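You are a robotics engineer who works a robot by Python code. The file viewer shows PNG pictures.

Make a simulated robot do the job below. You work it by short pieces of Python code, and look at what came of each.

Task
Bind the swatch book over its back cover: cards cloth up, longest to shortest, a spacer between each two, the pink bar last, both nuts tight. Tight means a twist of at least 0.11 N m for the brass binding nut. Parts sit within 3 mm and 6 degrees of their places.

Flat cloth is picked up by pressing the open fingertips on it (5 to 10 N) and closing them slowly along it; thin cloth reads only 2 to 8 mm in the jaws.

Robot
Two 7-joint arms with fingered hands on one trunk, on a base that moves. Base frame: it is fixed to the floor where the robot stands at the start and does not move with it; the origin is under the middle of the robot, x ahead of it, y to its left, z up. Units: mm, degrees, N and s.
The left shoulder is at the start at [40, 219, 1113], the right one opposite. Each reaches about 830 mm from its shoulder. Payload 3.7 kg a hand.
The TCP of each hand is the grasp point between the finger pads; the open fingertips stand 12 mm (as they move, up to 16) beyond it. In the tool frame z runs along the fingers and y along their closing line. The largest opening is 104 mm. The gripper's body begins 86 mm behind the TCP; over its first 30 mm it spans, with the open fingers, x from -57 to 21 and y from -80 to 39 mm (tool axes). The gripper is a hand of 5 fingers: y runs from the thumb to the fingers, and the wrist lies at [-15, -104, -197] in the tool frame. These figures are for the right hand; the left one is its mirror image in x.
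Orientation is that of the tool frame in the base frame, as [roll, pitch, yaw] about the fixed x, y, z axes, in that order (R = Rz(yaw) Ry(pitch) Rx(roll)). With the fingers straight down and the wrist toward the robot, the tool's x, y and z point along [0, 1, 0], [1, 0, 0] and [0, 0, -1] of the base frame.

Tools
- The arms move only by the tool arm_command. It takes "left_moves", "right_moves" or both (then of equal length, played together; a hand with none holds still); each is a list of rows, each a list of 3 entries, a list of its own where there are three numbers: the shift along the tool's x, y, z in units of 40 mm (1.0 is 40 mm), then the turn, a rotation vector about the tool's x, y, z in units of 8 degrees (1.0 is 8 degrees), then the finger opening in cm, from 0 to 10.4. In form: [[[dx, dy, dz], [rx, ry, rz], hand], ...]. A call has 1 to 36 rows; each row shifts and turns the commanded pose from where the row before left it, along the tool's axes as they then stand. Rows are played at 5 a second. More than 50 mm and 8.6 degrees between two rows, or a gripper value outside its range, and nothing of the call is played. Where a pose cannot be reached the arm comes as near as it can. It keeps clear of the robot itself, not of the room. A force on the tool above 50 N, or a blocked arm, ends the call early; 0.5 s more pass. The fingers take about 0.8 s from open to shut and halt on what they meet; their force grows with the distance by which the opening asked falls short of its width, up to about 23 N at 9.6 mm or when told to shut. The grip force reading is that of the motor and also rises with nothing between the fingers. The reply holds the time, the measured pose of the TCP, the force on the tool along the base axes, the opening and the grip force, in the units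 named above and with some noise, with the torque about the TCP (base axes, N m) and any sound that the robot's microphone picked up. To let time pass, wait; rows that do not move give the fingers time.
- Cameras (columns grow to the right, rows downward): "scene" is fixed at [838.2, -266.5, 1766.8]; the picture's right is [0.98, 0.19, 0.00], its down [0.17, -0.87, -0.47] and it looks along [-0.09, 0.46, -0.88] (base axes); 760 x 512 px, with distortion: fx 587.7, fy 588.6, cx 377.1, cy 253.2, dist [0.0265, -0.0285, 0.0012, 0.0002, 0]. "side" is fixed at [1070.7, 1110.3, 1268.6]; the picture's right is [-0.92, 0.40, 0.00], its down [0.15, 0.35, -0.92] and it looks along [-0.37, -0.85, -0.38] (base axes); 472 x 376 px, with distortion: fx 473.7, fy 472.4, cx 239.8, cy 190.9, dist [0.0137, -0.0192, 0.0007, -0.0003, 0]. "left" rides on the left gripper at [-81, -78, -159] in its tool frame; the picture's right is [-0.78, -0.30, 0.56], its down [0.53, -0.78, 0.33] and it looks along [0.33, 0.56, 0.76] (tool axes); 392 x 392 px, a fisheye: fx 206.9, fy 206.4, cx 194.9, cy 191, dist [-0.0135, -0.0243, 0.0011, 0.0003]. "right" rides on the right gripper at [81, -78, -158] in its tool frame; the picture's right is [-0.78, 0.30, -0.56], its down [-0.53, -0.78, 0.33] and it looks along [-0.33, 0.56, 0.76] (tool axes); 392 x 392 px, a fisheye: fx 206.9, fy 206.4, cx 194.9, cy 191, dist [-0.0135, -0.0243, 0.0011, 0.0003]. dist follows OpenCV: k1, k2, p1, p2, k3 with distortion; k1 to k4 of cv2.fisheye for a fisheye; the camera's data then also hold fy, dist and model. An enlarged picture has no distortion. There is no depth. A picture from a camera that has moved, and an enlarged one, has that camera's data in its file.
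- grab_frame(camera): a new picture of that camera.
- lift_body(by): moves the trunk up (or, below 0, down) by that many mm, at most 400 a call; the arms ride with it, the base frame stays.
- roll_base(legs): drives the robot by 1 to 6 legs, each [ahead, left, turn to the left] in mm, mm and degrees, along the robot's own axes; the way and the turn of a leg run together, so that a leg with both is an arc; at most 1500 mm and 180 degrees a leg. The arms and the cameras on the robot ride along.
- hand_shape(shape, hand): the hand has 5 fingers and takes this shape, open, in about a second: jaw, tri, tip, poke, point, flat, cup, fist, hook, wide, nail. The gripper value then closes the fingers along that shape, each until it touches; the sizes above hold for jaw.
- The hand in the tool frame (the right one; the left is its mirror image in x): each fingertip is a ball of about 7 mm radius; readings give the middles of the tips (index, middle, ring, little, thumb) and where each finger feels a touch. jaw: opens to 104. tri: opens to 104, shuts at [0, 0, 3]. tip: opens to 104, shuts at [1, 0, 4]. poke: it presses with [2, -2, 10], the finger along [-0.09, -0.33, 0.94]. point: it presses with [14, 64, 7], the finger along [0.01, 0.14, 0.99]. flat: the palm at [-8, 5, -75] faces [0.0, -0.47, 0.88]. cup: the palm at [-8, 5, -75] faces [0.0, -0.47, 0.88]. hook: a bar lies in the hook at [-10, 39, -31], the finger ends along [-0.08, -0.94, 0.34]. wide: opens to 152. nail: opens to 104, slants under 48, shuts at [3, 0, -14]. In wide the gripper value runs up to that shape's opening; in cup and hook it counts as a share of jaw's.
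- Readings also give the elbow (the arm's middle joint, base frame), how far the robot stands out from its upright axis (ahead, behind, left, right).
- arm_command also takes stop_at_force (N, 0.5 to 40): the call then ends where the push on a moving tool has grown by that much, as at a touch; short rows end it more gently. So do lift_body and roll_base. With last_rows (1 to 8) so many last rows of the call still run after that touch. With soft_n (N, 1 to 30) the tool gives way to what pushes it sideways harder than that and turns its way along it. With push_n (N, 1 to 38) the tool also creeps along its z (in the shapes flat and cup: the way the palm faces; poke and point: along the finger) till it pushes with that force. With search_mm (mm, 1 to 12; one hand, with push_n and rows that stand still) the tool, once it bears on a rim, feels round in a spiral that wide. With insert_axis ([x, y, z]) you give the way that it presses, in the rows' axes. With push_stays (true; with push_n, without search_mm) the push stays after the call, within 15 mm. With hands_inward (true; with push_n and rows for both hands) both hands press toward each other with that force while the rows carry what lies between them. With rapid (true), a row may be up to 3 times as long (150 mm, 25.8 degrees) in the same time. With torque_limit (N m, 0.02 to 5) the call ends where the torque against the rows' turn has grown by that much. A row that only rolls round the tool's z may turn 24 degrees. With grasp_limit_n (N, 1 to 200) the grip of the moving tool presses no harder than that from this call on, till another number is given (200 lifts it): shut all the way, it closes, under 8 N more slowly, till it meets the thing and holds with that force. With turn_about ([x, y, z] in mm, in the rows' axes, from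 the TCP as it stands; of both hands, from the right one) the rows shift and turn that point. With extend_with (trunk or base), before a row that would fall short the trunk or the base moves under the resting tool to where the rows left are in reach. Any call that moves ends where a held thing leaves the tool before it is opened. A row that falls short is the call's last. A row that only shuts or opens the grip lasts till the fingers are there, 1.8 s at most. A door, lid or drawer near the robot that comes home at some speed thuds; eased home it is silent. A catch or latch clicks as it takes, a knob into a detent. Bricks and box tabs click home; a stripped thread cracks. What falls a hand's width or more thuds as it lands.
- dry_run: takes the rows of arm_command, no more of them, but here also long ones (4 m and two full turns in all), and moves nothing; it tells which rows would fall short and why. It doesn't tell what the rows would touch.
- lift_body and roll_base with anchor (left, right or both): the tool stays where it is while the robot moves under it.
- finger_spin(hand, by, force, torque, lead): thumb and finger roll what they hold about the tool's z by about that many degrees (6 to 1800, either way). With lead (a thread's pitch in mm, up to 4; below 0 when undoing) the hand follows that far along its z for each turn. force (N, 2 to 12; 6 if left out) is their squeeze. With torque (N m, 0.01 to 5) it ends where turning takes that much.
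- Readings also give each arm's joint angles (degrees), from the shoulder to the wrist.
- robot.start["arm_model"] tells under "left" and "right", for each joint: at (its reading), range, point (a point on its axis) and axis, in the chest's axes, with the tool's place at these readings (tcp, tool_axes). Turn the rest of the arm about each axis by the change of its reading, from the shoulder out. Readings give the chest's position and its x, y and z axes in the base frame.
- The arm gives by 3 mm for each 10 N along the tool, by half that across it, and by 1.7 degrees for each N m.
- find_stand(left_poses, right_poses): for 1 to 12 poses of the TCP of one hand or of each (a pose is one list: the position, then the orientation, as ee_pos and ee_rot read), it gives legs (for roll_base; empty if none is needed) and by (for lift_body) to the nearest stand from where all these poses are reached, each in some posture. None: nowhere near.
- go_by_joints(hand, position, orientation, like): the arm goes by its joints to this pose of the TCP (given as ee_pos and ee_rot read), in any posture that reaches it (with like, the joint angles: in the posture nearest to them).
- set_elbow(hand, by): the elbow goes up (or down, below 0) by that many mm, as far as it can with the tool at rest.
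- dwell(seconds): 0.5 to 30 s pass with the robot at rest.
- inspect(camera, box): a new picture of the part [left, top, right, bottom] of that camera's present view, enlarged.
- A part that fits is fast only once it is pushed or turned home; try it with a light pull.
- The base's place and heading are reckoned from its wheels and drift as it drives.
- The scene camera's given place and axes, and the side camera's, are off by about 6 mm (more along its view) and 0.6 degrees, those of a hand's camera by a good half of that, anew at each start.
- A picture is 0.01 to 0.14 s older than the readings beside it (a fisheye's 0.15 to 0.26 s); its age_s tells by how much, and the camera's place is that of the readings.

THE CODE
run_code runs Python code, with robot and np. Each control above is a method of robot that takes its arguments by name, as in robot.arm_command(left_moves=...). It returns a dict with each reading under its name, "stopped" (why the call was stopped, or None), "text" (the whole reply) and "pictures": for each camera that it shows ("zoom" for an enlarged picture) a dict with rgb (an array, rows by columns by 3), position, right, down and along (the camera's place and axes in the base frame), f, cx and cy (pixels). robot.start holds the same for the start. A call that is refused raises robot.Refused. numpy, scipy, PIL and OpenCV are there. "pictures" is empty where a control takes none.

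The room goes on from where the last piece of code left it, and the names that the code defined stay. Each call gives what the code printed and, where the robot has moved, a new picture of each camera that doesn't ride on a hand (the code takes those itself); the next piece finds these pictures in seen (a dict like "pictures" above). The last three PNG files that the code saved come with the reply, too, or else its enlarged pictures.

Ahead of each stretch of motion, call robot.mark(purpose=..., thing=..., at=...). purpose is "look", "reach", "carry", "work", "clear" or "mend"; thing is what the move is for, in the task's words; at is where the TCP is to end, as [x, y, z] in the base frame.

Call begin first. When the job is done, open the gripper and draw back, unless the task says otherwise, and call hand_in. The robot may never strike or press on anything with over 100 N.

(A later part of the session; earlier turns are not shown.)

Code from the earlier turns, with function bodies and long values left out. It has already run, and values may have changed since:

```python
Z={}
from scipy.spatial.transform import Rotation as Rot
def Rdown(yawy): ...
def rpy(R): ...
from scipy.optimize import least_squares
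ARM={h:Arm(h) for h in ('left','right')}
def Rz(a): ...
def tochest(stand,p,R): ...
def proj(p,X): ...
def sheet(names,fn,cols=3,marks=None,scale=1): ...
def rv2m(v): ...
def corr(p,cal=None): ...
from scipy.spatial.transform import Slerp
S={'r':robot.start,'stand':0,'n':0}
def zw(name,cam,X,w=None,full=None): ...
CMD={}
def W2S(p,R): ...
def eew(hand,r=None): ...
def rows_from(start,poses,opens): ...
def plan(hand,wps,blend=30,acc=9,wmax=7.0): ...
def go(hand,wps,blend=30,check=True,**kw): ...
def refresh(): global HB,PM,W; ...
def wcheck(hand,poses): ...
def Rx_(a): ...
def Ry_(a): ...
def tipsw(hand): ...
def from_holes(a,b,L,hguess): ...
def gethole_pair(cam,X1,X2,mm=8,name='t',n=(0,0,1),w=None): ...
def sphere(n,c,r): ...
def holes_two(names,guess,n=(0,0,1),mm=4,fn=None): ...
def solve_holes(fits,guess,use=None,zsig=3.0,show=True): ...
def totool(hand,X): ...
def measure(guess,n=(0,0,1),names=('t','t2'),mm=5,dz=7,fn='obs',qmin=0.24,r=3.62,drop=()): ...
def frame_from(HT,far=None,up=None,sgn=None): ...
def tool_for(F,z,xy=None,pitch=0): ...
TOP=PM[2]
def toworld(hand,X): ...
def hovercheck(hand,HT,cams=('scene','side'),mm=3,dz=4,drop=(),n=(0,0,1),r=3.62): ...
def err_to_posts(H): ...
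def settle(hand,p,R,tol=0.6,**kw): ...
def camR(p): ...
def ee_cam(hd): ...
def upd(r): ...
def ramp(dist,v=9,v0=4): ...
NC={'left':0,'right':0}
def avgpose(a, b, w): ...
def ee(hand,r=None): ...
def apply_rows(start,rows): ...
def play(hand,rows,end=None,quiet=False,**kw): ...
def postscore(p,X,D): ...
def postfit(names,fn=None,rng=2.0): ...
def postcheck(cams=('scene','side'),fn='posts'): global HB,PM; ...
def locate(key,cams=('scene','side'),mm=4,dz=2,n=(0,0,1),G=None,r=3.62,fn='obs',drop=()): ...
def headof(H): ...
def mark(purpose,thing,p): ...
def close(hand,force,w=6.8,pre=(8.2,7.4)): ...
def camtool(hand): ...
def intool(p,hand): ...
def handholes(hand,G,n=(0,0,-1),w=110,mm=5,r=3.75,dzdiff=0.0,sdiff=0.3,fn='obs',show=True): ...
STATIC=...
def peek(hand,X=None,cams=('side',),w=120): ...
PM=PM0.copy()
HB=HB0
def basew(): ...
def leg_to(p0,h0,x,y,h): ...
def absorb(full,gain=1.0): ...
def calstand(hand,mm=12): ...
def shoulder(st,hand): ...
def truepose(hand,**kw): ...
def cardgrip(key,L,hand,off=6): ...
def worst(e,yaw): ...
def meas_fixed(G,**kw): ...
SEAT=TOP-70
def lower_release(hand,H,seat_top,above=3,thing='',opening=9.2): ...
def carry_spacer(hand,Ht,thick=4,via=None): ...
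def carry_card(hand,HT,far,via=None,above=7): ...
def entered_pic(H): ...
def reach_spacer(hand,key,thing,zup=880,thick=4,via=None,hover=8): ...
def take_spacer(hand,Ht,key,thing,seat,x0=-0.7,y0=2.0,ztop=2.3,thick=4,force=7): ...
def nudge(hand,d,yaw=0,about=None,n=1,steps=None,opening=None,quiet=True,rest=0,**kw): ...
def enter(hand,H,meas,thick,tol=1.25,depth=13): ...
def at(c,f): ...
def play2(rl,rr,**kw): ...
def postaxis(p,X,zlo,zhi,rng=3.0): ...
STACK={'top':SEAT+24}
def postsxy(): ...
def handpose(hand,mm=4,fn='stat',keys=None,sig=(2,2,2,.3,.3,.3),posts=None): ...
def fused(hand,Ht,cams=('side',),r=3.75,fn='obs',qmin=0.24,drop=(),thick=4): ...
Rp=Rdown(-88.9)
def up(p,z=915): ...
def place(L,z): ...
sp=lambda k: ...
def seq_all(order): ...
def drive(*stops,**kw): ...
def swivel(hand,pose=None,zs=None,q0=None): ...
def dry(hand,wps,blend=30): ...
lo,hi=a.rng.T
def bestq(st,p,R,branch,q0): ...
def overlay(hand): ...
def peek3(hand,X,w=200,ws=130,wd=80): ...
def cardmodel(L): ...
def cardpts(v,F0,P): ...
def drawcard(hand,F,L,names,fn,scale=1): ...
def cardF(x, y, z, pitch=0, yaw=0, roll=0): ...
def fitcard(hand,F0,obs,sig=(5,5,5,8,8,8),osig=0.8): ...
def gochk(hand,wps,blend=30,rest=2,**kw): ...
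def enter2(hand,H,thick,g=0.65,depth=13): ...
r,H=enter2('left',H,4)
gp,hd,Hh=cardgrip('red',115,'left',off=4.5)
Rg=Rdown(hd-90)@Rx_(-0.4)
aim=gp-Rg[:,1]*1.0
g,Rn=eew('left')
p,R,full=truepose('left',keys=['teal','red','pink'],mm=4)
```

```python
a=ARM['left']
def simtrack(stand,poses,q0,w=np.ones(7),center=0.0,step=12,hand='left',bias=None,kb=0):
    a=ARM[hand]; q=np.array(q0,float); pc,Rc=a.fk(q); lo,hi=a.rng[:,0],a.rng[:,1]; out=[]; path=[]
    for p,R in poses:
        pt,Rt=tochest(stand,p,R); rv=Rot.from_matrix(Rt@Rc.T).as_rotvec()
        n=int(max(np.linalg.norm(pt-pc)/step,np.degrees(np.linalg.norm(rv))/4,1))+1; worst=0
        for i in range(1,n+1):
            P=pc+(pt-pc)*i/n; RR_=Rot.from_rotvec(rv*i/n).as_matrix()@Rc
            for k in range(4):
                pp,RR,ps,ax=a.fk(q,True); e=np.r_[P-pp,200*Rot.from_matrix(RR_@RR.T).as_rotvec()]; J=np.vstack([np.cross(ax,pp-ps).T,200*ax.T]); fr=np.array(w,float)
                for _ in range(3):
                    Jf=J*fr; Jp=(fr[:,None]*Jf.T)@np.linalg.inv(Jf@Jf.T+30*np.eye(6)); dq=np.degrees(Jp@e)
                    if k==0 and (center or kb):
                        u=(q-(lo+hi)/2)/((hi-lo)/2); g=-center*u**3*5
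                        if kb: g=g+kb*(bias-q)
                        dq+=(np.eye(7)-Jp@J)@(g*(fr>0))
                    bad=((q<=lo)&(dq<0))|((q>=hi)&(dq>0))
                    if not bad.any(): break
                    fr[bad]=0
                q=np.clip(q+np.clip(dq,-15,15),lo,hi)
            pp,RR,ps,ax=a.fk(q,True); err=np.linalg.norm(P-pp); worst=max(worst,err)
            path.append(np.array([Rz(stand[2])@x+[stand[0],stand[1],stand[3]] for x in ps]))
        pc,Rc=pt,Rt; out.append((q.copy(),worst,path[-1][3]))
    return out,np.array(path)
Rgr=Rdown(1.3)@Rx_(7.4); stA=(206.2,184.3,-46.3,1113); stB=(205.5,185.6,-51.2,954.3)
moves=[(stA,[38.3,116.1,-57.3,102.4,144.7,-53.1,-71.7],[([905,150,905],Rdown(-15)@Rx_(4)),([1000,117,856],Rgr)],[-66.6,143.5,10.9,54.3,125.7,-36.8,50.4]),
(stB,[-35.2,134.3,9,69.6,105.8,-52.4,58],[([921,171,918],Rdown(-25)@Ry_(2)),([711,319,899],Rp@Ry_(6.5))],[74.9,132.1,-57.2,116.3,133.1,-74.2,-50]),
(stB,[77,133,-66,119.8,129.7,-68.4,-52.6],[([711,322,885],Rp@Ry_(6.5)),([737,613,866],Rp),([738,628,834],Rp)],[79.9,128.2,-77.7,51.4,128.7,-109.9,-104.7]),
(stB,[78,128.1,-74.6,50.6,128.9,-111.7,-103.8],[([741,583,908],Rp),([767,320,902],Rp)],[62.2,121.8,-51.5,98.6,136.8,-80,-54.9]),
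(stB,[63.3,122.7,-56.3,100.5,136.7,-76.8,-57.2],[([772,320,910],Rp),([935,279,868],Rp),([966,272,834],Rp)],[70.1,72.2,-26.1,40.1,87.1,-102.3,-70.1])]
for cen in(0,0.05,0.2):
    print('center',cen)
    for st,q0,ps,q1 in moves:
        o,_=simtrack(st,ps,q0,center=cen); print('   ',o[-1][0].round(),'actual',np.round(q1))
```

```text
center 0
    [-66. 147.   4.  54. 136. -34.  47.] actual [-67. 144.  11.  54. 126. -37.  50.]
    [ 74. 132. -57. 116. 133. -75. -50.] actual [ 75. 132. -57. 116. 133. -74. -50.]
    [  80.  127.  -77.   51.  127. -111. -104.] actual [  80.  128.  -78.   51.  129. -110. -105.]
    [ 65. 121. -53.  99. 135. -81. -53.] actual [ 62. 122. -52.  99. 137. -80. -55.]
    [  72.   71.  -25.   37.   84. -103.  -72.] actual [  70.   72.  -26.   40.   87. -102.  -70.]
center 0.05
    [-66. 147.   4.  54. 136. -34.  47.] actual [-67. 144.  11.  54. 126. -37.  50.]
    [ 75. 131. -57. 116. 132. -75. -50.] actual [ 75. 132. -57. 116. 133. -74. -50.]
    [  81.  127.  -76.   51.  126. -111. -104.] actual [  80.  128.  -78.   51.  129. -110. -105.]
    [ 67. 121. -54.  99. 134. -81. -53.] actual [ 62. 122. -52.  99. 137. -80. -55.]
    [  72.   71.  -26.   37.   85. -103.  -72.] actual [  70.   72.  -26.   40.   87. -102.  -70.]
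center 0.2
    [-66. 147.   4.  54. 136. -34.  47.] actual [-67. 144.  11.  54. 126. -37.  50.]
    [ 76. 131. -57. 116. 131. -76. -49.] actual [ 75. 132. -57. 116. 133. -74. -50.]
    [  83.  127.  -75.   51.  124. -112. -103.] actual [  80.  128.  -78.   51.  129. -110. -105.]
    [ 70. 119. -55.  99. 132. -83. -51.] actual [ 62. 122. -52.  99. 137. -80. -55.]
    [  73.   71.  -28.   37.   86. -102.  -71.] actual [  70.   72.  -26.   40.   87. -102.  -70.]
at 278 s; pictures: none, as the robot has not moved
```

```python
qnow=np.array(S['r']['left_joint angles']); pnow,Rnow=eew('left')
def liftsim(st,dz,q,p,R,dh=0,dxy=(0,0),n=10):
    for i in range(1,n+1):
        s=(st[0]+dxy[0]*i/n,st[1]+dxy[1]*i/n,st[2]+dh*i/n,st[3]+dz*i/n); o,_=simtrack(s,[(p,R)],q); q=o[-1][0]
    return s,q,o[-1]
def show(st,seq,q):
    out=[]
    for n,ps in seq:
        o,path=simtrack(st,ps,q); q=o[-1][0]; m=min(np.minimum(x[0]-lo,hi-x[0]).min() for x in o); el=path[:,3]; ov=el[el[:,0]>430]
        out.append(f"{n}: e{max(x[1] for x in o):.0f} m{m:.0f} elz{ov[:,2].min() if len(ov) else 0:.0f} q{q.round().astype(int).tolist()}")
    print('   '+'\n   '.join(out)); return q
P=lambda *a:np.array(a,float)
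def spseq(k,z): c=sp(k); return [(k,[(P(722,322,890),Rp),(c+[0,-15,40],Rp),(c,Rp)]),('posts',[(c+[0,0,22],Rp),(c+[0,-45,84],Rp),(P(768,318,905),Rp),(P(768,318,z),Rp)])]
s_red=[('red',[(P(965,272,825),Rp)]),('place',[(P(955,275,850),Rp),(P(890,287,915),Rp),(P(719,318,905),Rp),(P(719,318,863),Rp)])]
s_teal=[('teal',[(P(772,318,905),Rp),(P(900,140,865),Rdown(-23)),(P(911,122,826),Rdown(-23))]),('edge',[(P(800,20,826),Rdown(-35)),(P(790,-90,818),Rdown(-10))]),('place',[(P(785,-60,900),Rdown(-10)),(P(728,318,905),Rp),(P(728,318,870),Rp)])]
s_pur=[('purple',[(P(768,330,910),Rp),(P(766,448,860),Rdown(-5.6)),(P(766,448,823),Rdown(-5.6))]),('place',[(P(766,448,910),Rdown(-5.6)),(P(738,318,905),Rp),(P(738,318,877),Rp)])]
s_pink=[('pink',[(P(738,318,905),Rp),(P(702,117,820),Rp)]),('posts',[(P(720,160,910),Rp),(P(768,318,905),Rp),(P(768,318,882),Rp)])]
for dz in(100,160):
    st,q,o=liftsim(stB,dz,qnow,pnow,Rnow); print('== lift',dz,q.round(),o[2].round())
    q=show(st,s_red,q); q1=q.copy()
    show(st,spseq('A3',865)+s_teal+spseq('B3',872)+s_pur+s_pink,q)
```

```text
== lift 100 [ 48.  73. -22.  41.  98. -90. -76.] [ 689.  411. 1001.]
   red: e0 m27 elz997 q[46, 72, -22, 41, 99, -88, -77]
   place: e0 m11 elz1001 q[46, 132, -75, 116, 151, -46, -80]
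   A3: e0 m8 elz1122 q[70, 136, -107, 67, 150, -86, -121]
   posts: e0 m4 elz1127 q[41, 125, -70, 105, 153, -50, -82]
   teal: e3 m0 elz1189 q[-40, 147, -21, 95, 164, 0, 3]
   edge: e40 m0 elz1209 q[-51, 147, 4, 93, 164, -1, 18]
   place: e38 m0 elz1142 q[63, 128, -78, 114, 137, -55, -67]
   B3: e0 m3 elz1136 q[76, 142, -98, 98, 138, -73, -97]
   posts: e0 m2 elz1139 q[59, 122, -74, 105, 139, -57, -69]
   purple: e0 m0 elz1141 q[19, 141, -87, 124, 147, 11, -13]
   place: e43 m0 elz1068 q[86, 124, -85, 112, 123, -68, -56]
   pink: e0 m21 elz1060 q[77, 96, -86, 123, 95, -46, -14]
   posts: e0 m24 elz1061 q[88, 120, -85, 105, 122, -71, -57]
== lift 160 [ 41.  69. -22.  37. 101. -84. -82.] [ 687.  405. 1039.]
   red: e0 m32 elz1036 q[40, 69, -22, 36, 101, -83, -83]
   place: e0 m0 elz1039 q[35, 126, -79, 115, 163, -35, -97]
   A3: e0 m0 elz1178 q[67, 129, -122, 64, 164, -78, -133]
   posts: e0 m0 elz1185 q[34, 121, -74, 104, 161, -41, -93]
   teal: e1 m0 elz1244 q[-50, 147, -19, 94, 164, 8, 6]
   edge: e38 m0 elz1231 q[-60, 147, 7, 91, 164, 5, 17]
   place: e37 m0 elz1221 q[50, 125, -83, 113, 146, -41, -81]
   B3: e0 m8 elz1189 q[68, 136, -110, 95, 149, -60, -110]
   posts: e0 m5 elz1195 q[48, 120, -79, 104, 148, -45, -82]
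   purple: e0 m0 elz1216 q[26, 130, -94, 121, 162, 17, -34]
   place: e0 m0 elz1209 q[55, 124, -83, 111, 142, -45, -77]
   pink: e0 m21 elz1131 q[23, 95, -47, 121, 91, -31, -15]
   posts: e0 m21 elz1141 q[54, 120, -80, 105, 143, -49, -77]
at 278 s; pictures: none, as the robot has not moved
```

```python
def s_nuts(y1,y2,z=897):
    return [('nut1',[(P(768,318,915),Rp),(P(787,161,860),Rdown(y1)),(P(787,161,822),Rdown(y1))]),('postR',[(P(780,200,915),Rdown(y1)),(P(769,294,z),Rdown(y1))]),
            ('nut2',[(P(769,294,925),Rdown(y1)),(P(560,566,860),Rdown(y2)),(P(560,566,822),Rdown(y2))]),('postL',[(P(600,520,915),Rdown(y2)),(P(768,342,z),Rdown(y2))])]
for dz in(100,130):
    st,q,o=liftsim(stB,dz,qnow,pnow,Rnow); q=show(st,s_red+[('up',[(P(719,322,900),Rp)])],q)
    for tgt in[(208,185,-22),(208,170,-12),(208,200,-30)]:
        s2,q2,o=liftsim(st,0,q,P(719,322,900),Rp,dh=tgt[2]-st[2],dxy=(tgt[0]-st[0],tgt[1]-st[1]),n=25); print('== lift',dz,s2,q2.round(),o[2].round())
        show(s2,spseq('A3',865)+s_teal+spseq('B3',872)+s_pur+s_pink+s_nuts(-45,-45),q2)
```

```text
red: e0 m27 elz997 q[46, 72, -22, 41, 99, -88, -77]
   place: e0 m11 elz1001 q[46, 132, -75, 116, 151, -46, -80]
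   up: e0 m11 elz1199 q[46, 135, -70, 115, 153, -52, -78]
== lift 100 (208.0, 185.0, -22.0, 1054.3) [-29. 115.  19. 103. 143. -52. -62.] [ 510.  604. 1170.]
   A3: e0 m14 elz1086 q[25, 105, -53, 72, 150, -78, -109]
   posts: e0 m11 elz1122 q[-44, 122, 24, 90, 153, -50, -74]
   teal: e36 m0 elz1153 q[-66, 147, 43, 81, 80, -29, 59]
   edge: e143 m0 elz1154 q[-66, 147, 54, 96, 65, -29, 91]
   place: e96 m0 elz1087 q[-66, 104, 64, 101, 123, -60, -52]
   B3: e0 m3 elz1039 q[-63, 80, 62, 96, 121, -78, -75]
   posts: e0 m0 elz1039 q[-66, 111, 61, 90, 129, -61, -58]
   purple: e0 m4 elz1041 q[-58, 86, 52, 117, 59, -59, 48]
   place: e0 m4 elz1041 q[-62, 106, 59, 98, 126, -60, -53]
   pink: e0 m0 elz1098 q[-66, 139, 49, 101, 126, -29, -32]
   posts: e0 m8 elz1117 q[-58, 112, 52, 90, 134, -60, -60]
   nut1: e0 m0 elz1120 q[-54, 147, 28, 101, 84, -17, 48]
   postR: e0 m11 elz1181 q[-32, 119, 24, 110, 102, -35, 13]
   nut2: e0 m2 elz936 q[-27, 32, 76, 123, 84, -109, -40]
   postL: e0 m5 elz953 q[-24, 110, 19, 109, 103, -41, 3]
== lift 100 (208.0, 170.0, -12.0, 1054.3) [-46. 128.  33.  94. 153. -52. -71.] [ 497.  578. 1186.]
   A3: e0 m11 elz1132 q[-45, 103, 22, 63, 146, -83, -107]
   posts: e0 m6 elz1140 q[-58, 134, 37, 80, 158, -54, -79]
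   teal: e89 m0 elz1155 q[-66, 147, 48, 87, 72, -24, 62]
   edge: e196 m0 elz1155 q[-66, 147, 54, 100, 60, -21, 89]
   place: e141 m0 elz1119 q[-66, 121, 58, 92, 135, -57, -61]
   B3: e0 m2 elz1089 q[-64, 99, 54, 88, 131, -71, -82]
   posts: e0 m0 elz1096 q[-66, 129, 54, 80, 143, -59, -69]
   purple: e0 m4 elz1134 q[-36, 123, 10, 109, 66, -29, 66]
   place: e0 m5 elz1140 q[-61, 125, 50, 89, 142, -56, -65]
   pink: e20 m0 elz1144 q[-66, 147, 49, 99, 136, -26, -43]
   posts: e0 m1 elz1134 q[-65, 129, 55, 80, 143, -60, -68]
   nut1: e11 m0 elz1138 q[-66, 147, 48, 95, 87, -25, 34]
   postR: e0 m6 elz1156 q[-55, 125, 50, 102, 103, -40, 8]
   nut2: e0 m13 elz1120 q[-43, 50, 63, 119, 93, -84, -37]
   postL: e0 m12 elz1115 q[-54, 118, 49, 101, 106, -43, -2]
== lift 100 (208.0, 200.0, -30.0, 1054.3) [  0. 106.  -5. 109. 134. -55. -54.] [ 520.  624. 1142.]
   A3: e0 m8 elz1133 q[40, 114, -77, 77, 156, -75, -114]
   posts: e0 m8 elz1137 q[-27, 110, 12, 97, 142, -51, -65]
   teal: e1 m0 elz1150 q[-66, 147, 38, 75, 89, -34, 56]
   edge: e105 m0 elz1153 q[-66, 147, 54, 96, 68, -40, 94]
   place: e64 m0 elz1060 q[-62, 92, 64, 107, 117, -64, -46]
   B3: e0 m6 elz999 q[-60, 65, 67, 101, 114, -85, -70]
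   posts: e0 m0 elz1000 q[-66, 97, 65, 97, 121, -64, -52]
   purple: e0 m0 elz1015 q[-66, 73, 64, 122, 57, -64, 46]
   place: e0 m2 elz1015 q[-64, 93, 66, 105, 118, -65, -47]
   pink: e0 m0 elz1065 q[-66, 128, 51, 107, 112, -31, -20]
   posts: e0 m10 elz1082 q[-54, 98, 54, 97, 123, -64, -52]
   nut1: e0 m4 elz1084 q[-62, 125, 45, 107, 71, -36, 48]
   postR: e0 m19 elz1082 q[-39, 96, 44, 116, 85, -56, 18]
   nut2: e0 m9 elz940 q[-41, 25, 87, 125, 90, -103, -41]
   postL: e0 m10 elz951 q[-39, 86, 49, 115, 86, -64, 8]
   red: e0 m29 elz1017 q[42, 71, -22, 39, 100, -86, -79]
   place: e0 m5 elz1020 q[39, 130, -77, 116, 158, -40, -89]
   up: e0 m5 elz1237 q[39, 134, -73, 116, 159, -45, -87]
== lift 130 (208.0, 185.0, -22.0, 1084.3) [-31. 118.  14. 103. 148. -46. -68.] [ 518.  595. 1206.]
   A3: e0 m10 elz1145 q[17, 104, -51, 71, 154, -75, -114]
   posts: e0 m7 elz1151 q[-47, 123, 22, 90, 157, -46, -79]
   teal: e45 m0 elz1180 q[-66, 147, 27, 79, 164, -2, -21]
   edge: e149 m0 elz1180 q[-66, 147, 39, 94, 164, 5, -10]
   place: e88 m0 elz1182 q[-40, 117, 20, 101, 146, -44, -69]
   B3: e0 m19 elz1130 q[15, 104, -41, 95, 145, -58, -93]
   posts: e0 m11 elz1156 q[-48, 121, 25, 90, 153, -48, -76]
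   purple: e0 m0 elz1191 q[-34, 144, -25, 116, 164, 16, -11]
   place: e3 m0 elz1196 q[-40, 119, 19, 99, 150, -45, -72]
   pink: e0 m0 elz1198 q[-62, 147, 35, 100, 150, -19, -53]
   posts: e0 m8 elz1180 q[-49, 119, 30, 90, 148, -50, -72]
   nut1: e0 m0 elz1184 q[-59, 146, 29, 100, 72, -17, 57]
   postR: e0 m9 elz1215 q[-35, 121, 19, 111, 99, -28, 15]
   nut2: e0 m10 elz1137 q[65, 133, -98, 122, 130, -35, -64]
   postL: e1 m14 elz1118 q[-28, 111, 16, 110, 101, -35, 4]
== lift 130 (208.0, 170.0, -12.0, 1084.3) [-48. 130.  30.  94. 156. -48. -75.] [ 505.  572. 1213.]
   A3: e0 m8 elz1127 q[-50, 105, 20, 62, 152, -79, -112]
   posts: e0 m3 elz1166 q[-61, 135, 35, 80, 161, -50, -83]
   teal: e103 m0 elz1184 q[-66, 147, 45, 89, 69, -22, 66]
   edge: e209 m0 elz1184 q[-66, 147, 51, 100, 57, -19, 94]
   place: e150 m0 elz1149 q[-66, 123, 52, 92, 138, -52, -65]
   B3: e0 m2 elz1117 q[-64, 100, 47, 87, 135, -66, -86]
   posts: e0 m0 elz1127 q[-66, 131, 47, 80, 148, -54, -74]
   purple: e4 m0 elz1165 q[-42, 147, -11, 108, 164, 10, -13]
   place: e5 m0 elz1169 q[-62, 127, 45, 89, 145, -51, -70]
   pink: e32 m0 elz1173 q[-66, 147, 45, 101, 139, -20, -48]
   posts: e0 m0 elz1161 q[-66, 130, 50, 80, 146, -55, -72]
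   nut1: e23 m0 elz1166 q[-66, 147, 43, 97, 78, -20, 43]
   postR: e0 m4 elz1189 q[-55, 127, 44, 102, 102, -33, 8]
   nut2: e0 m13 elz1155 q[-43, 48, 58, 118, 91, -81, -40]
   postL: e0 m13 elz1150 q[-53, 120, 43, 102, 106, -36, -2]
== lift 130 (208.0, 200.0, -30.0, 1084.3) [ -7. 112.  -9. 109. 143. -45. -64.] [ 526.  608. 1201.]
   A3: e0 m2 elz1174 q[33, 112, -77, 77, 162, -71, -120]
   posts: e0 m3 elz1179 q[-31, 113, 8, 97, 148, -45, -72]
   teal: e21 m0 elz1184 q[-65, 147, 19, 75, 164, -7, -13]
   edge: e108 m0 elz1180 q[-66, 147, 33, 92, 164, 6, -5]
   place: e65 m0 elz1182 q[-16, 110, -3, 107, 140, -43, -65]
   B3: e0 m9 elz1186 q[27, 114, -64, 100, 155, -53, -102]
   posts: e0 m8 elz1183 q[-30, 112, 8, 97, 147, -46, -71]
   purple: e0 m0 elz1186 q[-25, 140, -36, 121, 164, 19, -13]
   place: e3 m0 elz1182 q[-18, 110, 0, 105, 141, -45, -65]
   pink: e0 m6 elz1186 q[-56, 141, 26, 106, 151, -14, -51]
   posts: e0 m13 elz1179 q[-28, 111, 10, 97, 144, -48, -68]
   nut1: e0 m2 elz1183 q[-53, 140, 22, 106, 60, -18, 71]
   postR: e0 m6 elz1230 q[-16, 125, -6, 116, 100, -20, 18]
   nut2: e0 m0 elz1245 q[53, 142, -103, 124, 157, -27, -90]
   postL: e0 m0 elz1289 q[-12, 134, -22, 116, 155, -10, -36]
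at 278 s; pictures: none, as the robot has not moved
```

```python
def elbowto(st,q,p,R,z,hand='left'):
    a=ARM[hand]; pt,Rt=tochest(st,p,R); z0=a.fk(q,True)[2][3][2]+st[3]
    for zz in np.linspace(z0,z,6)[1:]:
        def res(x):
            pp,RR,ps,ax=a.fk(x,True); return np.r_[pp-pt,200*Rot.from_matrix(RR@Rt.T).as_rotvec(),0.2*(ps[3][2]+st[3]-zz)]
        q=least_squares(res,np.clip(q,lo+.1,hi-.1),bounds=(lo,hi)).x
    return q
for dz,el in[(160,None),(160,1085)]:
    st,q,o=liftsim(stB,dz,qnow,pnow,Rnow)
    if el: q=elbowto(st,q,pnow,Rnow,el); print('elbow',q.round())
    A=P(835,295,918)
    q=show(st,[('red',[(P(965,272,825),Rp)]),('mid',[(P(955,275,850),Rp),(A,Rp)])],q)
    for tgt in[(208,150,-12),(208,165,-20)]:
        s2,q2,o=liftsim(st,0,q,A,Rp,dh=tgt[2]-st[2],dxy=(tgt[0]-st[0],tgt[1]-st[1]),n=25); print('== lift',dz,s2,q2.round(),o[2].round(),o[1])
        show(s2,[('place',[(P(719,318,905),Rp),(P(719,318,863),Rp)])]+spseq('A3',865)+s_teal+spseq('B3',872)+s_pur+s_pink+s_nuts(-45,-45),q2)
```

```text
red: e0 m32 elz1036 q[40, 69, -22, 36, 101, -83, -83]
   mid: e0 m0 elz1039 q[18, 118, -53, 90, 164, -52, -88]
== lift 160 (208.0, 150.0, -12.0, 1114.3) [-66. 143.  39.  61. 164. -59. -84.] [ 568.  481. 1207.] 6.581714712165146
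   place: e0 m8 elz1211 q[-57, 128, 30, 93, 156, -43, -83]
   A3: e0 m3 elz1145 q[-63, 107, 23, 55, 158, -79, -120]
   posts: e0 m2 elz1149 q[-64, 134, 34, 79, 162, -50, -87]
   teal: e107 m0 elz1204 q[-66, 147, 41, 89, 66, -19, 70]
   edge: e208 m0 elz1213 q[-66, 147, 48, 101, 54, -19, 96]
   place: e147 m0 elz1175 q[-66, 123, 46, 91, 142, -49, -73]
   B3: e0 m2 elz1136 q[-64, 102, 40, 82, 140, -64, -94]
   posts: e0 m0 elz1160 q[-66, 131, 40, 79, 155, -51, -83]
   purple: e0 m0 elz1195 q[-47, 145, -10, 105, 164, 13, -14]
   place: e2 m0 elz1203 q[-60, 128, 36, 88, 153, -47, -80]
   pink: e35 m0 elz1207 q[-66, 147, 39, 102, 148, -16, -59]
   posts: e0 m0 elz1189 q[-66, 130, 43, 79, 152, -53, -80]
   nut1: e27 m0 elz1194 q[-66, 147, 37, 98, 70, -14, 50]
   postR: e0 m4 elz1216 q[-55, 127, 37, 102, 104, -27, 4]
   nut2: e0 m14 elz1181 q[-43, 47, 56, 113, 90, -78, -47]
   postL: e0 m13 elz1177 q[-53, 119, 36, 101, 109, -31, -7]
== lift 160 (208.0, 165.0, -20.0, 1114.3) [-61. 133.  33.  67. 164. -58. -84.] [ 588.  496. 1211.] 4.448361977330266e-08
   place: e0 m13 elz1211 q[-46, 118, 19, 100, 151, -40, -78]
   A3: e0 m11 elz1141 q[5, 97, -37, 64, 149, -77, -115]
   posts: e0 m3 elz1149 q[-54, 125, 23, 87, 161, -45, -86]
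   teal: e62 m0 elz1209 q[-66, 147, 26, 82, 164, 1, -22]
   edge: e163 m0 elz1209 q[-66, 147, 37, 95, 164, 5, -10]
   place: e97 m0 elz1183 q[-53, 113, 32, 98, 140, -46, -70]
   B3: e0 m18 elz1090 q[-34, 79, 27, 90, 118, -75, -82]
   posts: e0 m7 elz1091 q[-59, 119, 36, 87, 147, -49, -76]
   purple: e0 m0 elz1187 q[-42, 146, -24, 112, 149, 20, 5]
   place: e0 m0 elz1203 q[-49, 118, 26, 96, 148, -45, -75]
   pink: e3 m0 elz1207 q[-66, 147, 34, 99, 154, -17, -61]
   posts: e0 m7 elz1202 q[-54, 121, 30, 88, 152, -48, -79]
   nut1: e0 m0 elz1207 q[-65, 145, 32, 98, 66, -16, 59]
   postR: e0 m7 elz1224 q[-40, 122, 19, 109, 100, -23, 12]
   nut2: e0 m16 elz1176 q[63, 127, -101, 116, 136, -31, -73]
   postL: e0 m18 elz1015 q[27, 68, -17, 108, 76, -70, -1]
elbow [ 70.  76. -83.  37. 135. -74. -87.]
   red: e0 m28 elz1082 q[68, 76, -83, 36, 136, -73, -88]
   mid: e0 m31 elz1087 q[73, 108, -79, 90, 128, -65, -65]
== lift 160 (208.0, 150.0, -12.0, 1114.3) [ 83.  42. -75.  55. 113. -80. -66.] [ 573.  499. 1090.] 1.983320634416886e-08
   place: e0 m45 elz1073 q[72, 64, -76, 93, 112, -65, -56]
   A3: e0 m25 elz1075 q[64, 80, -77, 55, 130, -87, -108]
   posts: e0 m24 elz1067 q[74, 57, -75, 79, 113, -70, -62]
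   teal: e0 m41 elz1065 q[81, 18, -90, 52, 67, -49, 31]
   edge: e0 m10 elz1059 q[80, -13, -94, 43, 50, -65, 69]
   place: e0 m19 elz1065 q[76, 63, -80, 91, 114, -65, -57]
   B3: e0 m37 elz1084 q[68, 82, -81, 82, 127, -71, -87]
   posts: e0 m38 elz1076 q[77, 57, -78, 79, 115, -69, -62]
   purple: e0 m37 elz1079 q[73, 78, -88, 105, 56, -48, 47]
   place: e0 m36 elz1081 q[77, 62, -79, 88, 115, -67, -58]
   pink: e0 m45 elz1051 q[75, 38, -87, 91, 96, -51, -31]
   posts: e0 m42 elz1056 q[78, 57, -79, 79, 115, -70, -61]
   nut1: e0 m41 elz1068 q[79, 41, -92, 91, 67, -46, 25]
   postR: e0 m42 elz1073 q[86, 63, -88, 102, 84, -51, 7]
   nut2: e0 m27 elz1107 q[86, 118, -107, 113, 116, -44, -56]
   postL: e0 m26 elz1102 q[83, 69, -85, 101, 89, -52, -2]
== lift 160 (208.0, 165.0, -20.0, 1114.3) [ 81.  56. -74.  67. 114. -77. -61.] [ 585.  528. 1089.] 3.795320704730127e-09
   place: e0 m43 elz1088 q[70, 76, -77, 100, 114, -60, -54]
   A3: e0 m25 elz1090 q[64, 94, -86, 64, 139, -81, -110]
   posts: e0 m28 elz1077 q[71, 69, -74, 87, 114, -66, -59]
   teal: e0 m44 elz1059 q[78, 30, -86, 63, 60, -52, 38]
   edge: e0 m20 elz1049 q[78, -3, -89, 52, 44, -71, 73]
   place: e0 m29 elz1054 q[72, 75, -77, 98, 114, -62, -55]
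   B3: e0 m32 elz1092 q[65, 94, -84, 90, 132, -65, -89]
   posts: e0 m33 elz1080 q[72, 69, -75, 87, 115, -66, -58]
   purple: e0 m31 elz1083 q[66, 90, -84, 112, 53, -46, 53]
   place: e0 m29 elz1087 q[72, 74, -75, 96, 114, -64, -55]
   pink: e0 m46 elz1046 q[72, 48, -83, 98, 91, -51, -24]
   posts: e0 m44 elz1051 q[73, 69, -75, 88, 115, -68, -58]
   nut1: e0 m43 elz1057 q[74, 51, -85, 98, 61, -50, 29]
   postR: e0 m35 elz1061 q[79, 74, -81, 109, 80, -53, 11]
   nut2: e0 m14 elz1101 q[86, 131, -108, 116, 116, -44, -58]
   postL: e0 m21 elz1102 q[75, 81, -77, 108, 86, -52, 2]
at 278 s; pictures: none, as the robot has not moved
```

```python
for dz,el in[(160,1095),(130,1070)]:
    st,q,o=liftsim(stB,dz,qnow,pnow,Rnow); q=elbowto(st,q,pnow,Rnow,el); print('elbow',q.round())
    q=show(st,s_red+[('up',[(P(719,322,900),Rp)])],q)
    print('== stay'); show(st,spseq('A3',865)+s_teal+spseq('B3',872)+s_pur+s_pink+s_nuts(-45,-45),q)
    for tgt in[(208,160,-18)]:
        s2,q2,o=liftsim(st,0,q,P(719,322,900),Rp,dh=tgt[2]-st[2],dxy=(tgt[0]-st[0],tgt[1]-st[1]),n=25); print('== turn',s2,q2.round(),o[2].round(),o[1])
        show(s2,spseq('A3',865)+s_teal+spseq('B3',872)+s_pur+s_pink+s_nuts(-45,-45),q2)
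```

```text
elbow [  80.   76. -100.   37.  143.  -72.  -89.]
   red: e0 m20 elz1092 q[78, 76, -100, 36, 144, -71, -90]
   place: e0 m20 elz1097 q[92, 127, -101, 115, 117, -59, -60]
   up: e0 m19 elz1108 q[91, 128, -94, 116, 119, -65, -57]
== stay
   A3: e0 m7 elz1076 q[99, 139, -104, 64, 122, -94, -113]
   posts: e0 m5 elz1082 q[88, 119, -99, 104, 122, -60, -64]
   teal: e0 m28 elz1094 q[73, 80, -88, 94, 55, -52, 57]
   edge: e0 m32 elz1054 q[75, 43, -87, 88, 42, -83, 92]
   place: e0 m21 elz1059 q[88, 125, -98, 113, 120, -58, -61]
   B3: e0 m4 elz1114 q[94, 142, -106, 95, 123, -76, -93]
   posts: e0 m4 elz1125 q[85, 119, -96, 104, 123, -59, -65]
   purple: e0 m7 elz1126 q[75, 137, -108, 121, 51, -32, 54]
   place: e0 m3 elz1131 q[83, 124, -95, 111, 123, -58, -63]
   pink: e0 m23 elz1113 q[73, 93, -95, 121, 89, -35, -15]
   posts: e0 m23 elz1116 q[86, 119, -95, 105, 123, -61, -63]
   nut1: e0 m22 elz1122 q[70, 97, -91, 120, 53, -41, 47]
   postR: e0 m19 elz1125 q[75, 125, -88, 125, 86, -40, 9]
   nut2: e41 m0 elz1160 q[57, 147, -126, 104, 164, -39, -100]
   postL: e51 m0 elz1290 q[30, 136, -77, 121, 164, -10, -60]
== turn (208.0, 160.0, -18.0, 1114.3) [ 91.  75. -94.  99. 119. -62. -55.] [ 503.  609. 1115.] 8.987124470320754e-10
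   A3: e0 m27 elz1112 q[82, 90, -102, 61, 137, -83, -110]
   posts: e0 m26 elz1103 q[86, 66, -94, 85, 122, -62, -63]
   teal: e0 m37 elz1106 q[90, 26, -110, 60, 75, -42, 42]
   edge: e0 m17 elz1094 q[87, -6, -109, 51, 62, -61, 79]
   place: e0 m25 elz1101 q[93, 72, -103, 96, 121, -57, -59]
   B3: e0 m34 elz1113 q[90, 91, -107, 88, 130, -67, -88]
   posts: e0 m36 elz1115 q[91, 66, -100, 85, 124, -61, -64]
   purple: e0 m32 elz1110 q[93, 87, -111, 110, 54, -46, 53]
   place: e0 m31 elz1111 q[93, 71, -102, 94, 122, -59, -59]
   pink: e0 m39 elz1109 q[90, 44, -108, 97, 106, -38, -29]
   posts: e0 m39 elz1114 q[93, 67, -101, 86, 125, -62, -63]
   nut1: e0 m31 elz1123 q[96, 46, -116, 96, 68, -35, 38]
   postR: e0 m31 elz1135 q[108, 70, -116, 107, 86, -43, 12]
   nut2: e0 m12 elz1117 q[112, 135, -114, 115, 100, -63, -50]
   postL: e0 m23 elz1116 q[107, 77, -114, 106, 91, -45, 1]
elbow [ 80.  78. -90.  39. 134. -76. -84.]
   red: e0 m29 elz1067 q[78, 78, -90, 39, 135, -75, -85]
   place: e0 m20 elz1071 q[89, 127, -95, 116, 119, -62, -58]
   up: e0 m19 elz1086 q[89, 128, -87, 116, 121, -68, -55]
== stay
   A3: e0 m6 elz1056 q[96, 139, -99, 66, 122, -97, -110]
   posts: e0 m5 elz1061 q[86, 120, -92, 105, 123, -63, -62]
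   teal: e0 m28 elz1065 q[70, 81, -79, 95, 57, -57, 54]
   edge: e0 m27 elz1022 q[74, 43, -79, 90, 42, -88, 88]
   place: e0 m18 elz1026 q[86, 126, -92, 114, 121, -62, -59]
   B3: e0 m3 elz1091 q[93, 143, -101, 97, 124, -79, -90]
   posts: e0 m4 elz1103 q[83, 120, -90, 105, 124, -63, -62]
   purple: e0 m5 elz1104 q[67, 139, -101, 123, 57, -30, 53]
   place: e0 m0 elz1109 q[82, 124, -89, 112, 124, -61, -60]
   pink: e0 m22 elz1089 q[71, 95, -86, 122, 92, -40, -15]
   posts: e0 m23 elz1091 q[84, 120, -88, 105, 124, -65, -61]
   nut1: e0 m21 elz1100 q[66, 99, -82, 121, 59, -44, 43]
   postR: e0 m19 elz1103 q[74, 126, -81, 125, 91, -44, 7]
   nut2: e93 m0 elz859 q[123, 147, -81, 79, 92, -115, -59]
   postL: e58 m0 elz862 q[156, 139, -106, 122, 70, -104, -12]
== turn (208.0, 160.0, -18.0, 1084.3) [ 88.  75. -86.  99. 118. -68. -51.] [ 503.  610. 1084.] 6.323429653336378e-10
   A3: e0 m25 elz1082 q[80, 92, -94, 63, 133, -86, -106]
   posts: e0 m22 elz1072 q[84, 67, -86, 86, 119, -67, -59]
   teal: e0 m43 elz1074 q[88, 28, -100, 62, 71, -49, 39]
   edge: e0 m19 elz1067 q[87, -4, -101, 53, 58, -67, 76]
   place: e0 m26 elz1073 q[88, 73, -90, 97, 118, -63, -55]
   B3: e0 m36 elz1083 q[83, 92, -95, 89, 128, -71, -85]
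   posts: e0 m36 elz1078 q[87, 67, -89, 86, 120, -67, -59]
   purple: e0 m31 elz1080 q[85, 89, -98, 112, 58, -50, 48]
   place: e0 m31 elz1081 q[88, 72, -89, 94, 119, -65, -55]
   pink: e0 m45 elz1064 q[85, 46, -96, 98, 101, -47, -25]
   posts: e0 m44 elz1068 q[88, 67, -89, 86, 120, -68, -58]
   nut1: e0 m43 elz1079 q[89, 49, -101, 98, 69, -45, 31]
   postR: e0 m37 elz1084 q[98, 72, -98, 107, 86, -52, 10]
   nut2: e0 m15 elz1088 q[102, 132, -107, 117, 106, -61, -49]
   postL: e0 m23 elz1087 q[96, 78, -96, 106, 91, -53, 1]
at 278 s; pictures: none, as the robot has not moved
```

```python
r=upd(robot.lift_body(by=135,anchor='left')); S['n']+=1; CMD.clear(); NC.update(left=0,right=0)
print(r['stopped'],r['left_joint angles'],r['left_elbow'],eew('left')[0],r['chest position'])
r=upd(robot.set_elbow(hand='left',by=float(1072-r['left_elbow'][2]))); S['n']+=1
print(r['stopped'],r['left_joint angles'],r['left_elbow'],eew('left')[0],r['chest position'])
p,R,full=truepose('left',keys=['teal','red','pink'],mm=4); print('true',p,rpy(R),'aim',aim)
postcheck(); print(PM,HB)
peek3('left',aim,w=170)
```

```text
None [40.0, 72.4, -20.1, 42.0, 101.6, -85.3, -77.8] [690.1, 402.8, 1023.3] [965.6 272.3 833.7] [206.3, 180.4, 1087.2]
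None [70.0, 79.2, -76.1, 42.2, 128.9, -75.8, -82.3] [692.5, 409.5, 1063.4] [965.  271.8 834.4] [206.2, 180.4, 1087.1]
hand pose fix [0.54, -0.69, 0.49, -0.05, 0.04, 0.12] n 2 0 ['teal'] rms 0.08
true [965.3 271.6 834.9] [179.8  -0.1   1.2] aim [965.2 272.2 825.5]
posts moved [[0.7, 0.0], [0.9, -0.1]]
[769.7 318.4 889.6] 1.3831758052912022
at 282 s; pictures: scene, side, posts.png, t1.png, t.png
```

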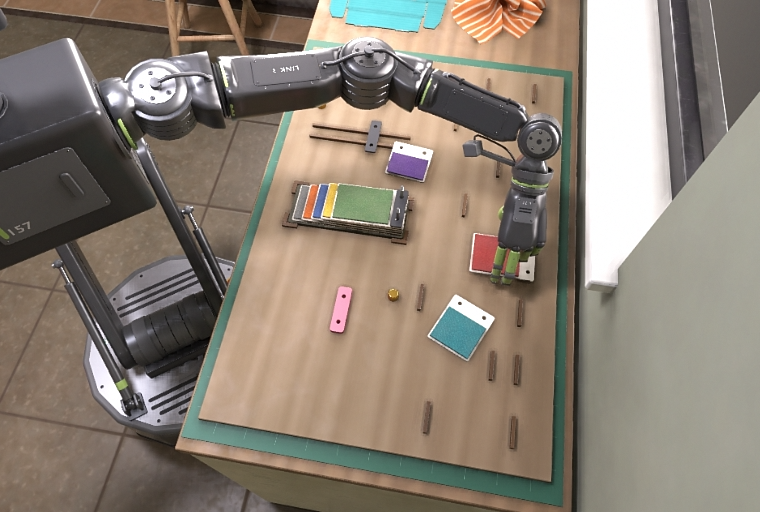

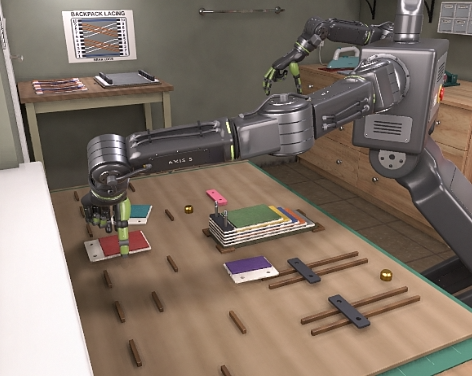

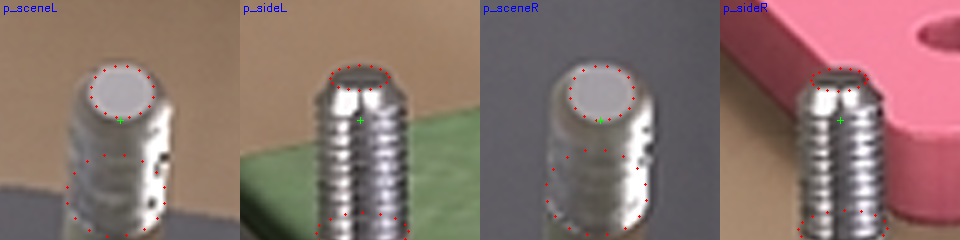

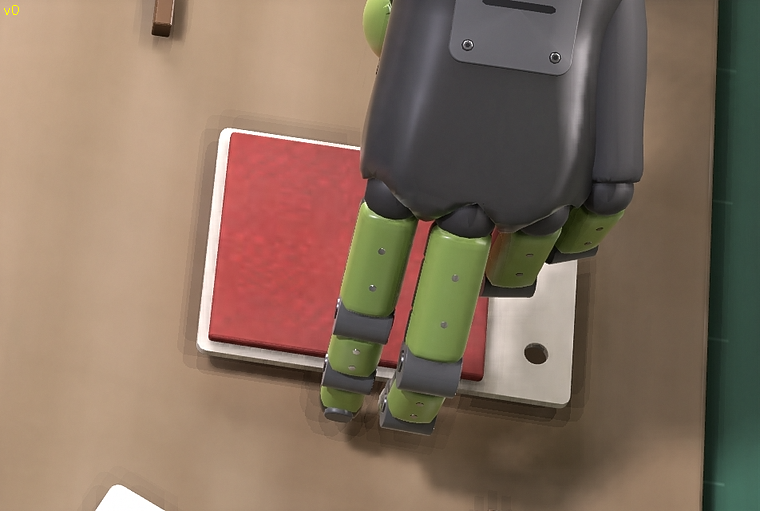

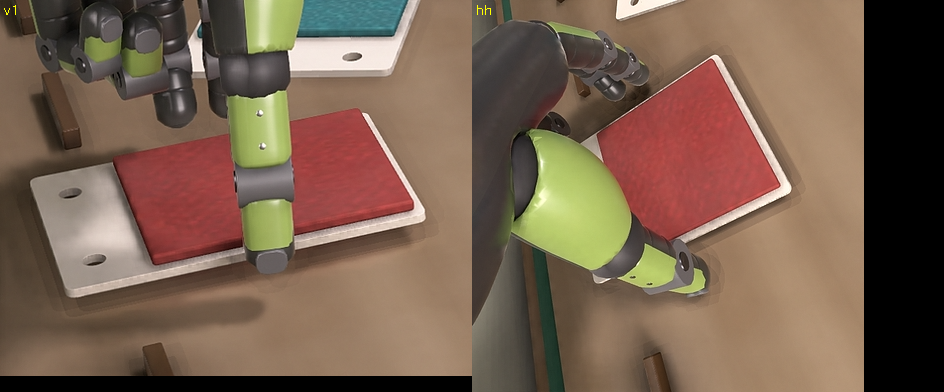

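```python
d=aim-p; print(d)
nudge('left',[d[0]*.6,d[1]*.6,d[2]+0.2],steps=[.4,.8,1],opening=8.8)
close('left',10,pre=(8.1,7.4))
mark('carry','red card',place(115,SEAT+40)); STATIC.pop('red')
nudge('left',[-3,0,24],steps=[.1,.3,.65,1],quiet=False,rest=2)
F=cardF(49.5,1.5,2.3,0)
zw('v0','scene',toworld('left',[[0,10,0]])[0]); zw('v1','side',toworld('left',[[0,0,0]])[0],w=90); zw('hh','left',toworld('left',[[-25,0,0]])[0],w=120)
drawcard('left',F,115,['v0','v1'],'t'); drawcard('left',F,115,['hh'],'t1',scale=2)
```

```text
[-0.1  0.5 -9.4]
t=284.9 stopped=None pos=[966.0, 251.9, 826.0] rot=[179.9, 0.1, -0.1] F=[-0.2, 0.5, -0.1] T=[0.0, -0.02, 0.02] w=80.1 ff=9.6
    left_mean force: [-0.25, 0.16, -0.03]
    left_fingertips: [[-8.9, 46.1, 3.3], [9.3, 45.6, 4.0], [24.7, -6.0, -63.0], [36.4, -7.5, -69.7], [-0.6, -44.1, 4.1]]
    left_touch: [[-8.8, 40.5, 3.6], [9.0, 41.1, 3.6], -, -, [-0.7, -38.6, 3.8]]
    left_joint angles: [68.5, 78.6, -75.9, 41.2, 129.9, -75.2, -83.4]
    left_elbow: [693.9, 407.1, 1062.6]
    left joints allow a turn about the tool's z of: [10.0, -200.0]
    world [965.9 272.8 825.8] miss [0.5 0.5 0.5] [0.09, 0.03, 0.03]
t=286.5 stopped=None pos=[963.7, 251.0, 848.3] rot=[179.9, 0.1, -0.1] F=[0.3, 1.1, -0.8] T=[0.02, 0.0, 0.05] w=78.9 ff=9.8
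    left_mean force: [0.05, -0.1, -0.09]
    left_fingertips: [[-8.9, 46.1, 3.3], [9.3, 45.6, 4.0], [24.2, -5.2, -64.9], [37.4, -5.5, -70.2], [-1.7, -44.2, 3.7]]
    left_touch: [[-8.9, 40.7, 3.5], [8.2, 41.0, 3.8], -, -, [-1.2, -38.9, 4.2]]
    left_joint angles: [71.1, 80.4, -74.6, 44.2, 126.8, -76.9, -80.2]
    left_elbow: [691.2, 413.7, 1067.4]
    left joints allow a turn about the tool's z of: [10.0, -200.0]
    world [963.4 272.6 847.9] miss [ 0.8  0.1 -1.6] [0.09, 0.03, 0.01]
at 286 s; pictures: scene, side, t.png, t1.png
```

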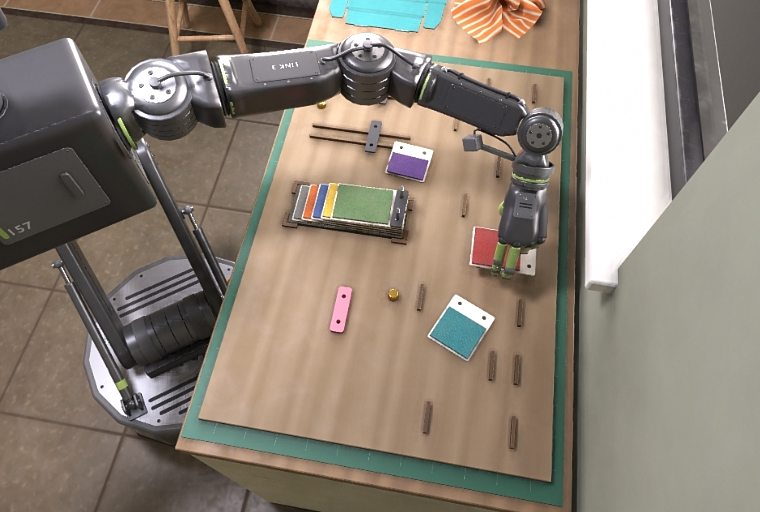

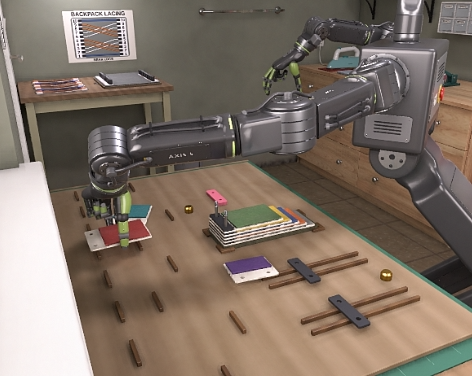

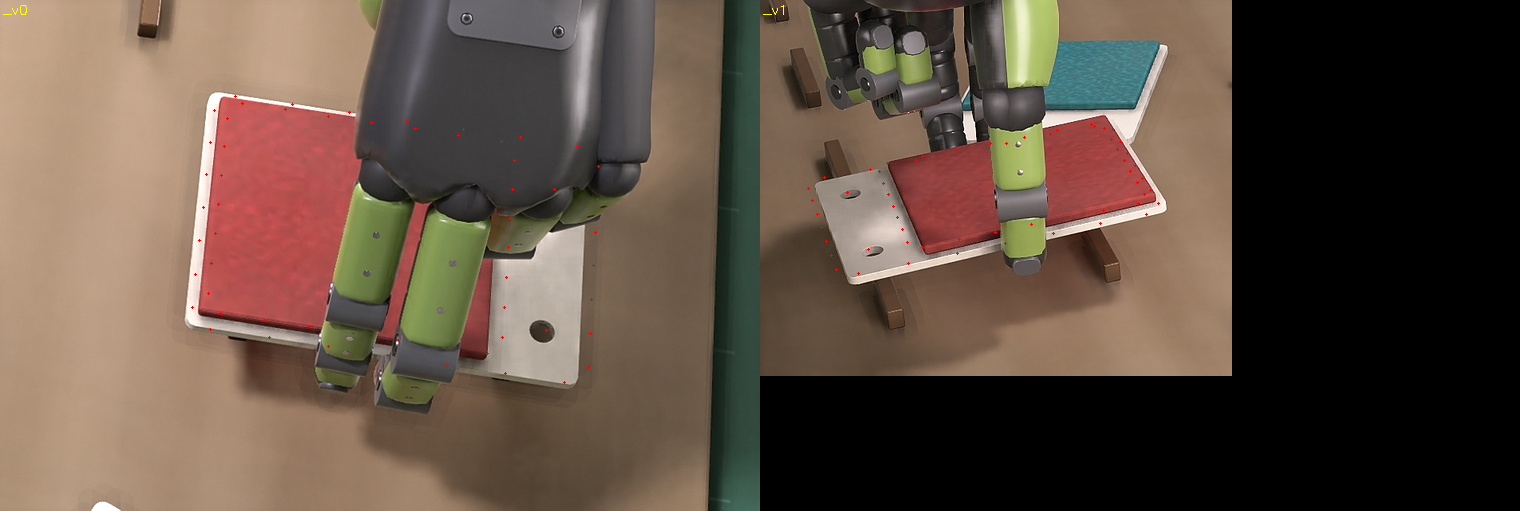

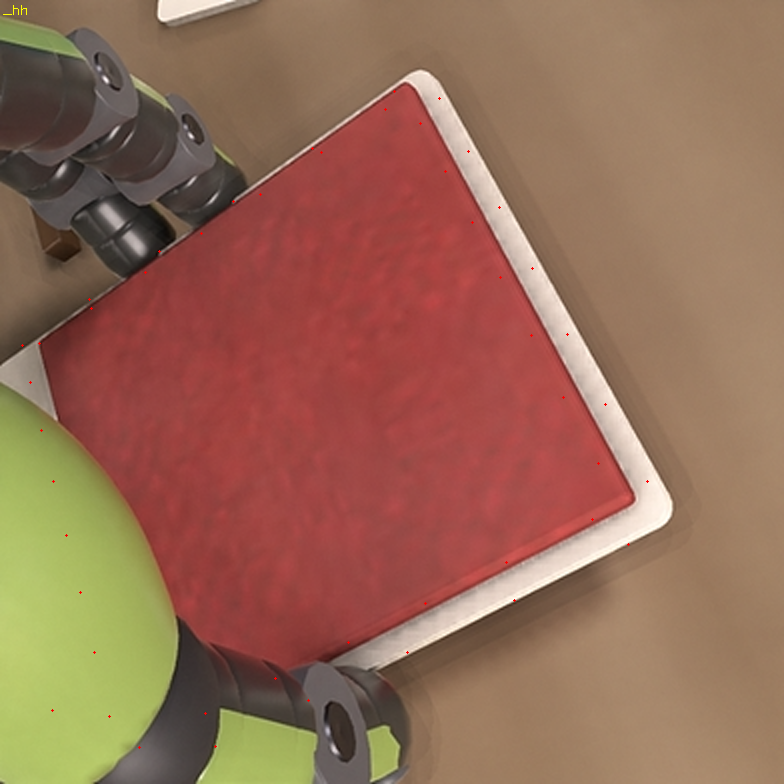

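```python
obs=[('v1',[0,-24,0],(90.5,193.5)),('v1',[0,24,0],(112.5,251)),('v0',[0,-24,0],(541.5,331)),('v0',[-102.5,40,0],(209,91)),('v0',[-102.5,-40,0],(184.5,323.5)),('hh',[-102.5,-40,0],(213,31.5)),('hh',[-102.5,40,0],(339,259.5))]
F=fitcard('left',F,obs); HT=cardpts(np.zeros(6),F,[[0,-24,0],[0,24,0]])
def carry_F(hand,F,via=None,above=7,thick=3):
    pT,RT=tool_for(F,TOP+thick+above-3); print(pT,rpy(RT))
    g,Rn=eew(hand); d=pT-g; d[2]=0; d/=np.linalg.norm(d)
    Rmid=Slerp([0,1],Rot.from_matrix([Rn,RT]))(0.2).as_matrix()
    wps=(via or [(np.r_[(g+d*70)[:2],916],Rmid,None,24)])+[(pT-d*25+[0,0,14],RT,None,28),(pT,RT,None,6)]
    return gochk(hand,wps,blend=30)
carry_F('left',F,above=8)
H,fits=hovercheck('left',HT,mm=4); err_to_posts(H)
```

```text
res [0.5, -0.2, 0.4, -0.0, -1.0, -0.4, 1.1, 0.5, 0.8, -0.0, 0.2, 0.2, -0.1, -0.4] offset [-0.3  0.4  0.2]
origin [48.2  1.   3. ] rot (tool axes) [-0.3 -1.1 -0.2]
[721.4 318.4 899.6] [-179.7   -1.1    1.2]
wrist dist 354..577 ik err 0.0 qmin [ 62.  81. -89.  46. 117. -77. -79.] qmax [ 94. 128. -64. 117. 127. -69. -53.]
t=290.9 stopped=None pos=[720.1, 302.3, 899.0] rot=[179.8, -0.8, 0.1] F=[0.5, -0.1, -0.5] T=[0.02, 0.01, -0.01] w=78.6 ff=9.2
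    left_mean force: [0.02, 0.04, -0.33]
    left_fingertips: [[-7.7, 45.7, 5.1], [9.8, 44.9, 3.8], [24.9, -3.6, -66.0], [37.7, -4.5, -70.9], [0.5, -44.9, 3.6]]
    left_touch: [[-7.4, 40.1, 5.1], [9.1, 40.2, 4.4], -, -, [0.9, -40.0, 3.0]]
    left_joint angles: [75.9, 128.8, -83.1, 117.2, 127.1, -59.4, -59.9]
    left_elbow: [499.7, 581.3, 1136.7]
    left joints allow a turn about the tool's z of: [150.0, -40.0]
    world [719.3 317.9 898.5] miss [-2.1 -0.4 -1.1] [-0.48, 0.19, 0.1]
holes [[769.65, 294.94, 897.61], [768.23, 342.93, 897.93]] n 4 res px [-0.0, -0.1, -0.3, -0.1, -0.0, 0.0, -0.4, 0.1] sd [0.07, 0.08, 0.09, 0.07, 0.08, 0.09]
holes minus posts: dx -0.73 dy 0.55 dz 8.22 yaw 0.32, height diff 0.31
at 291 s; pictures: scene, side, obs.png, t.png
```

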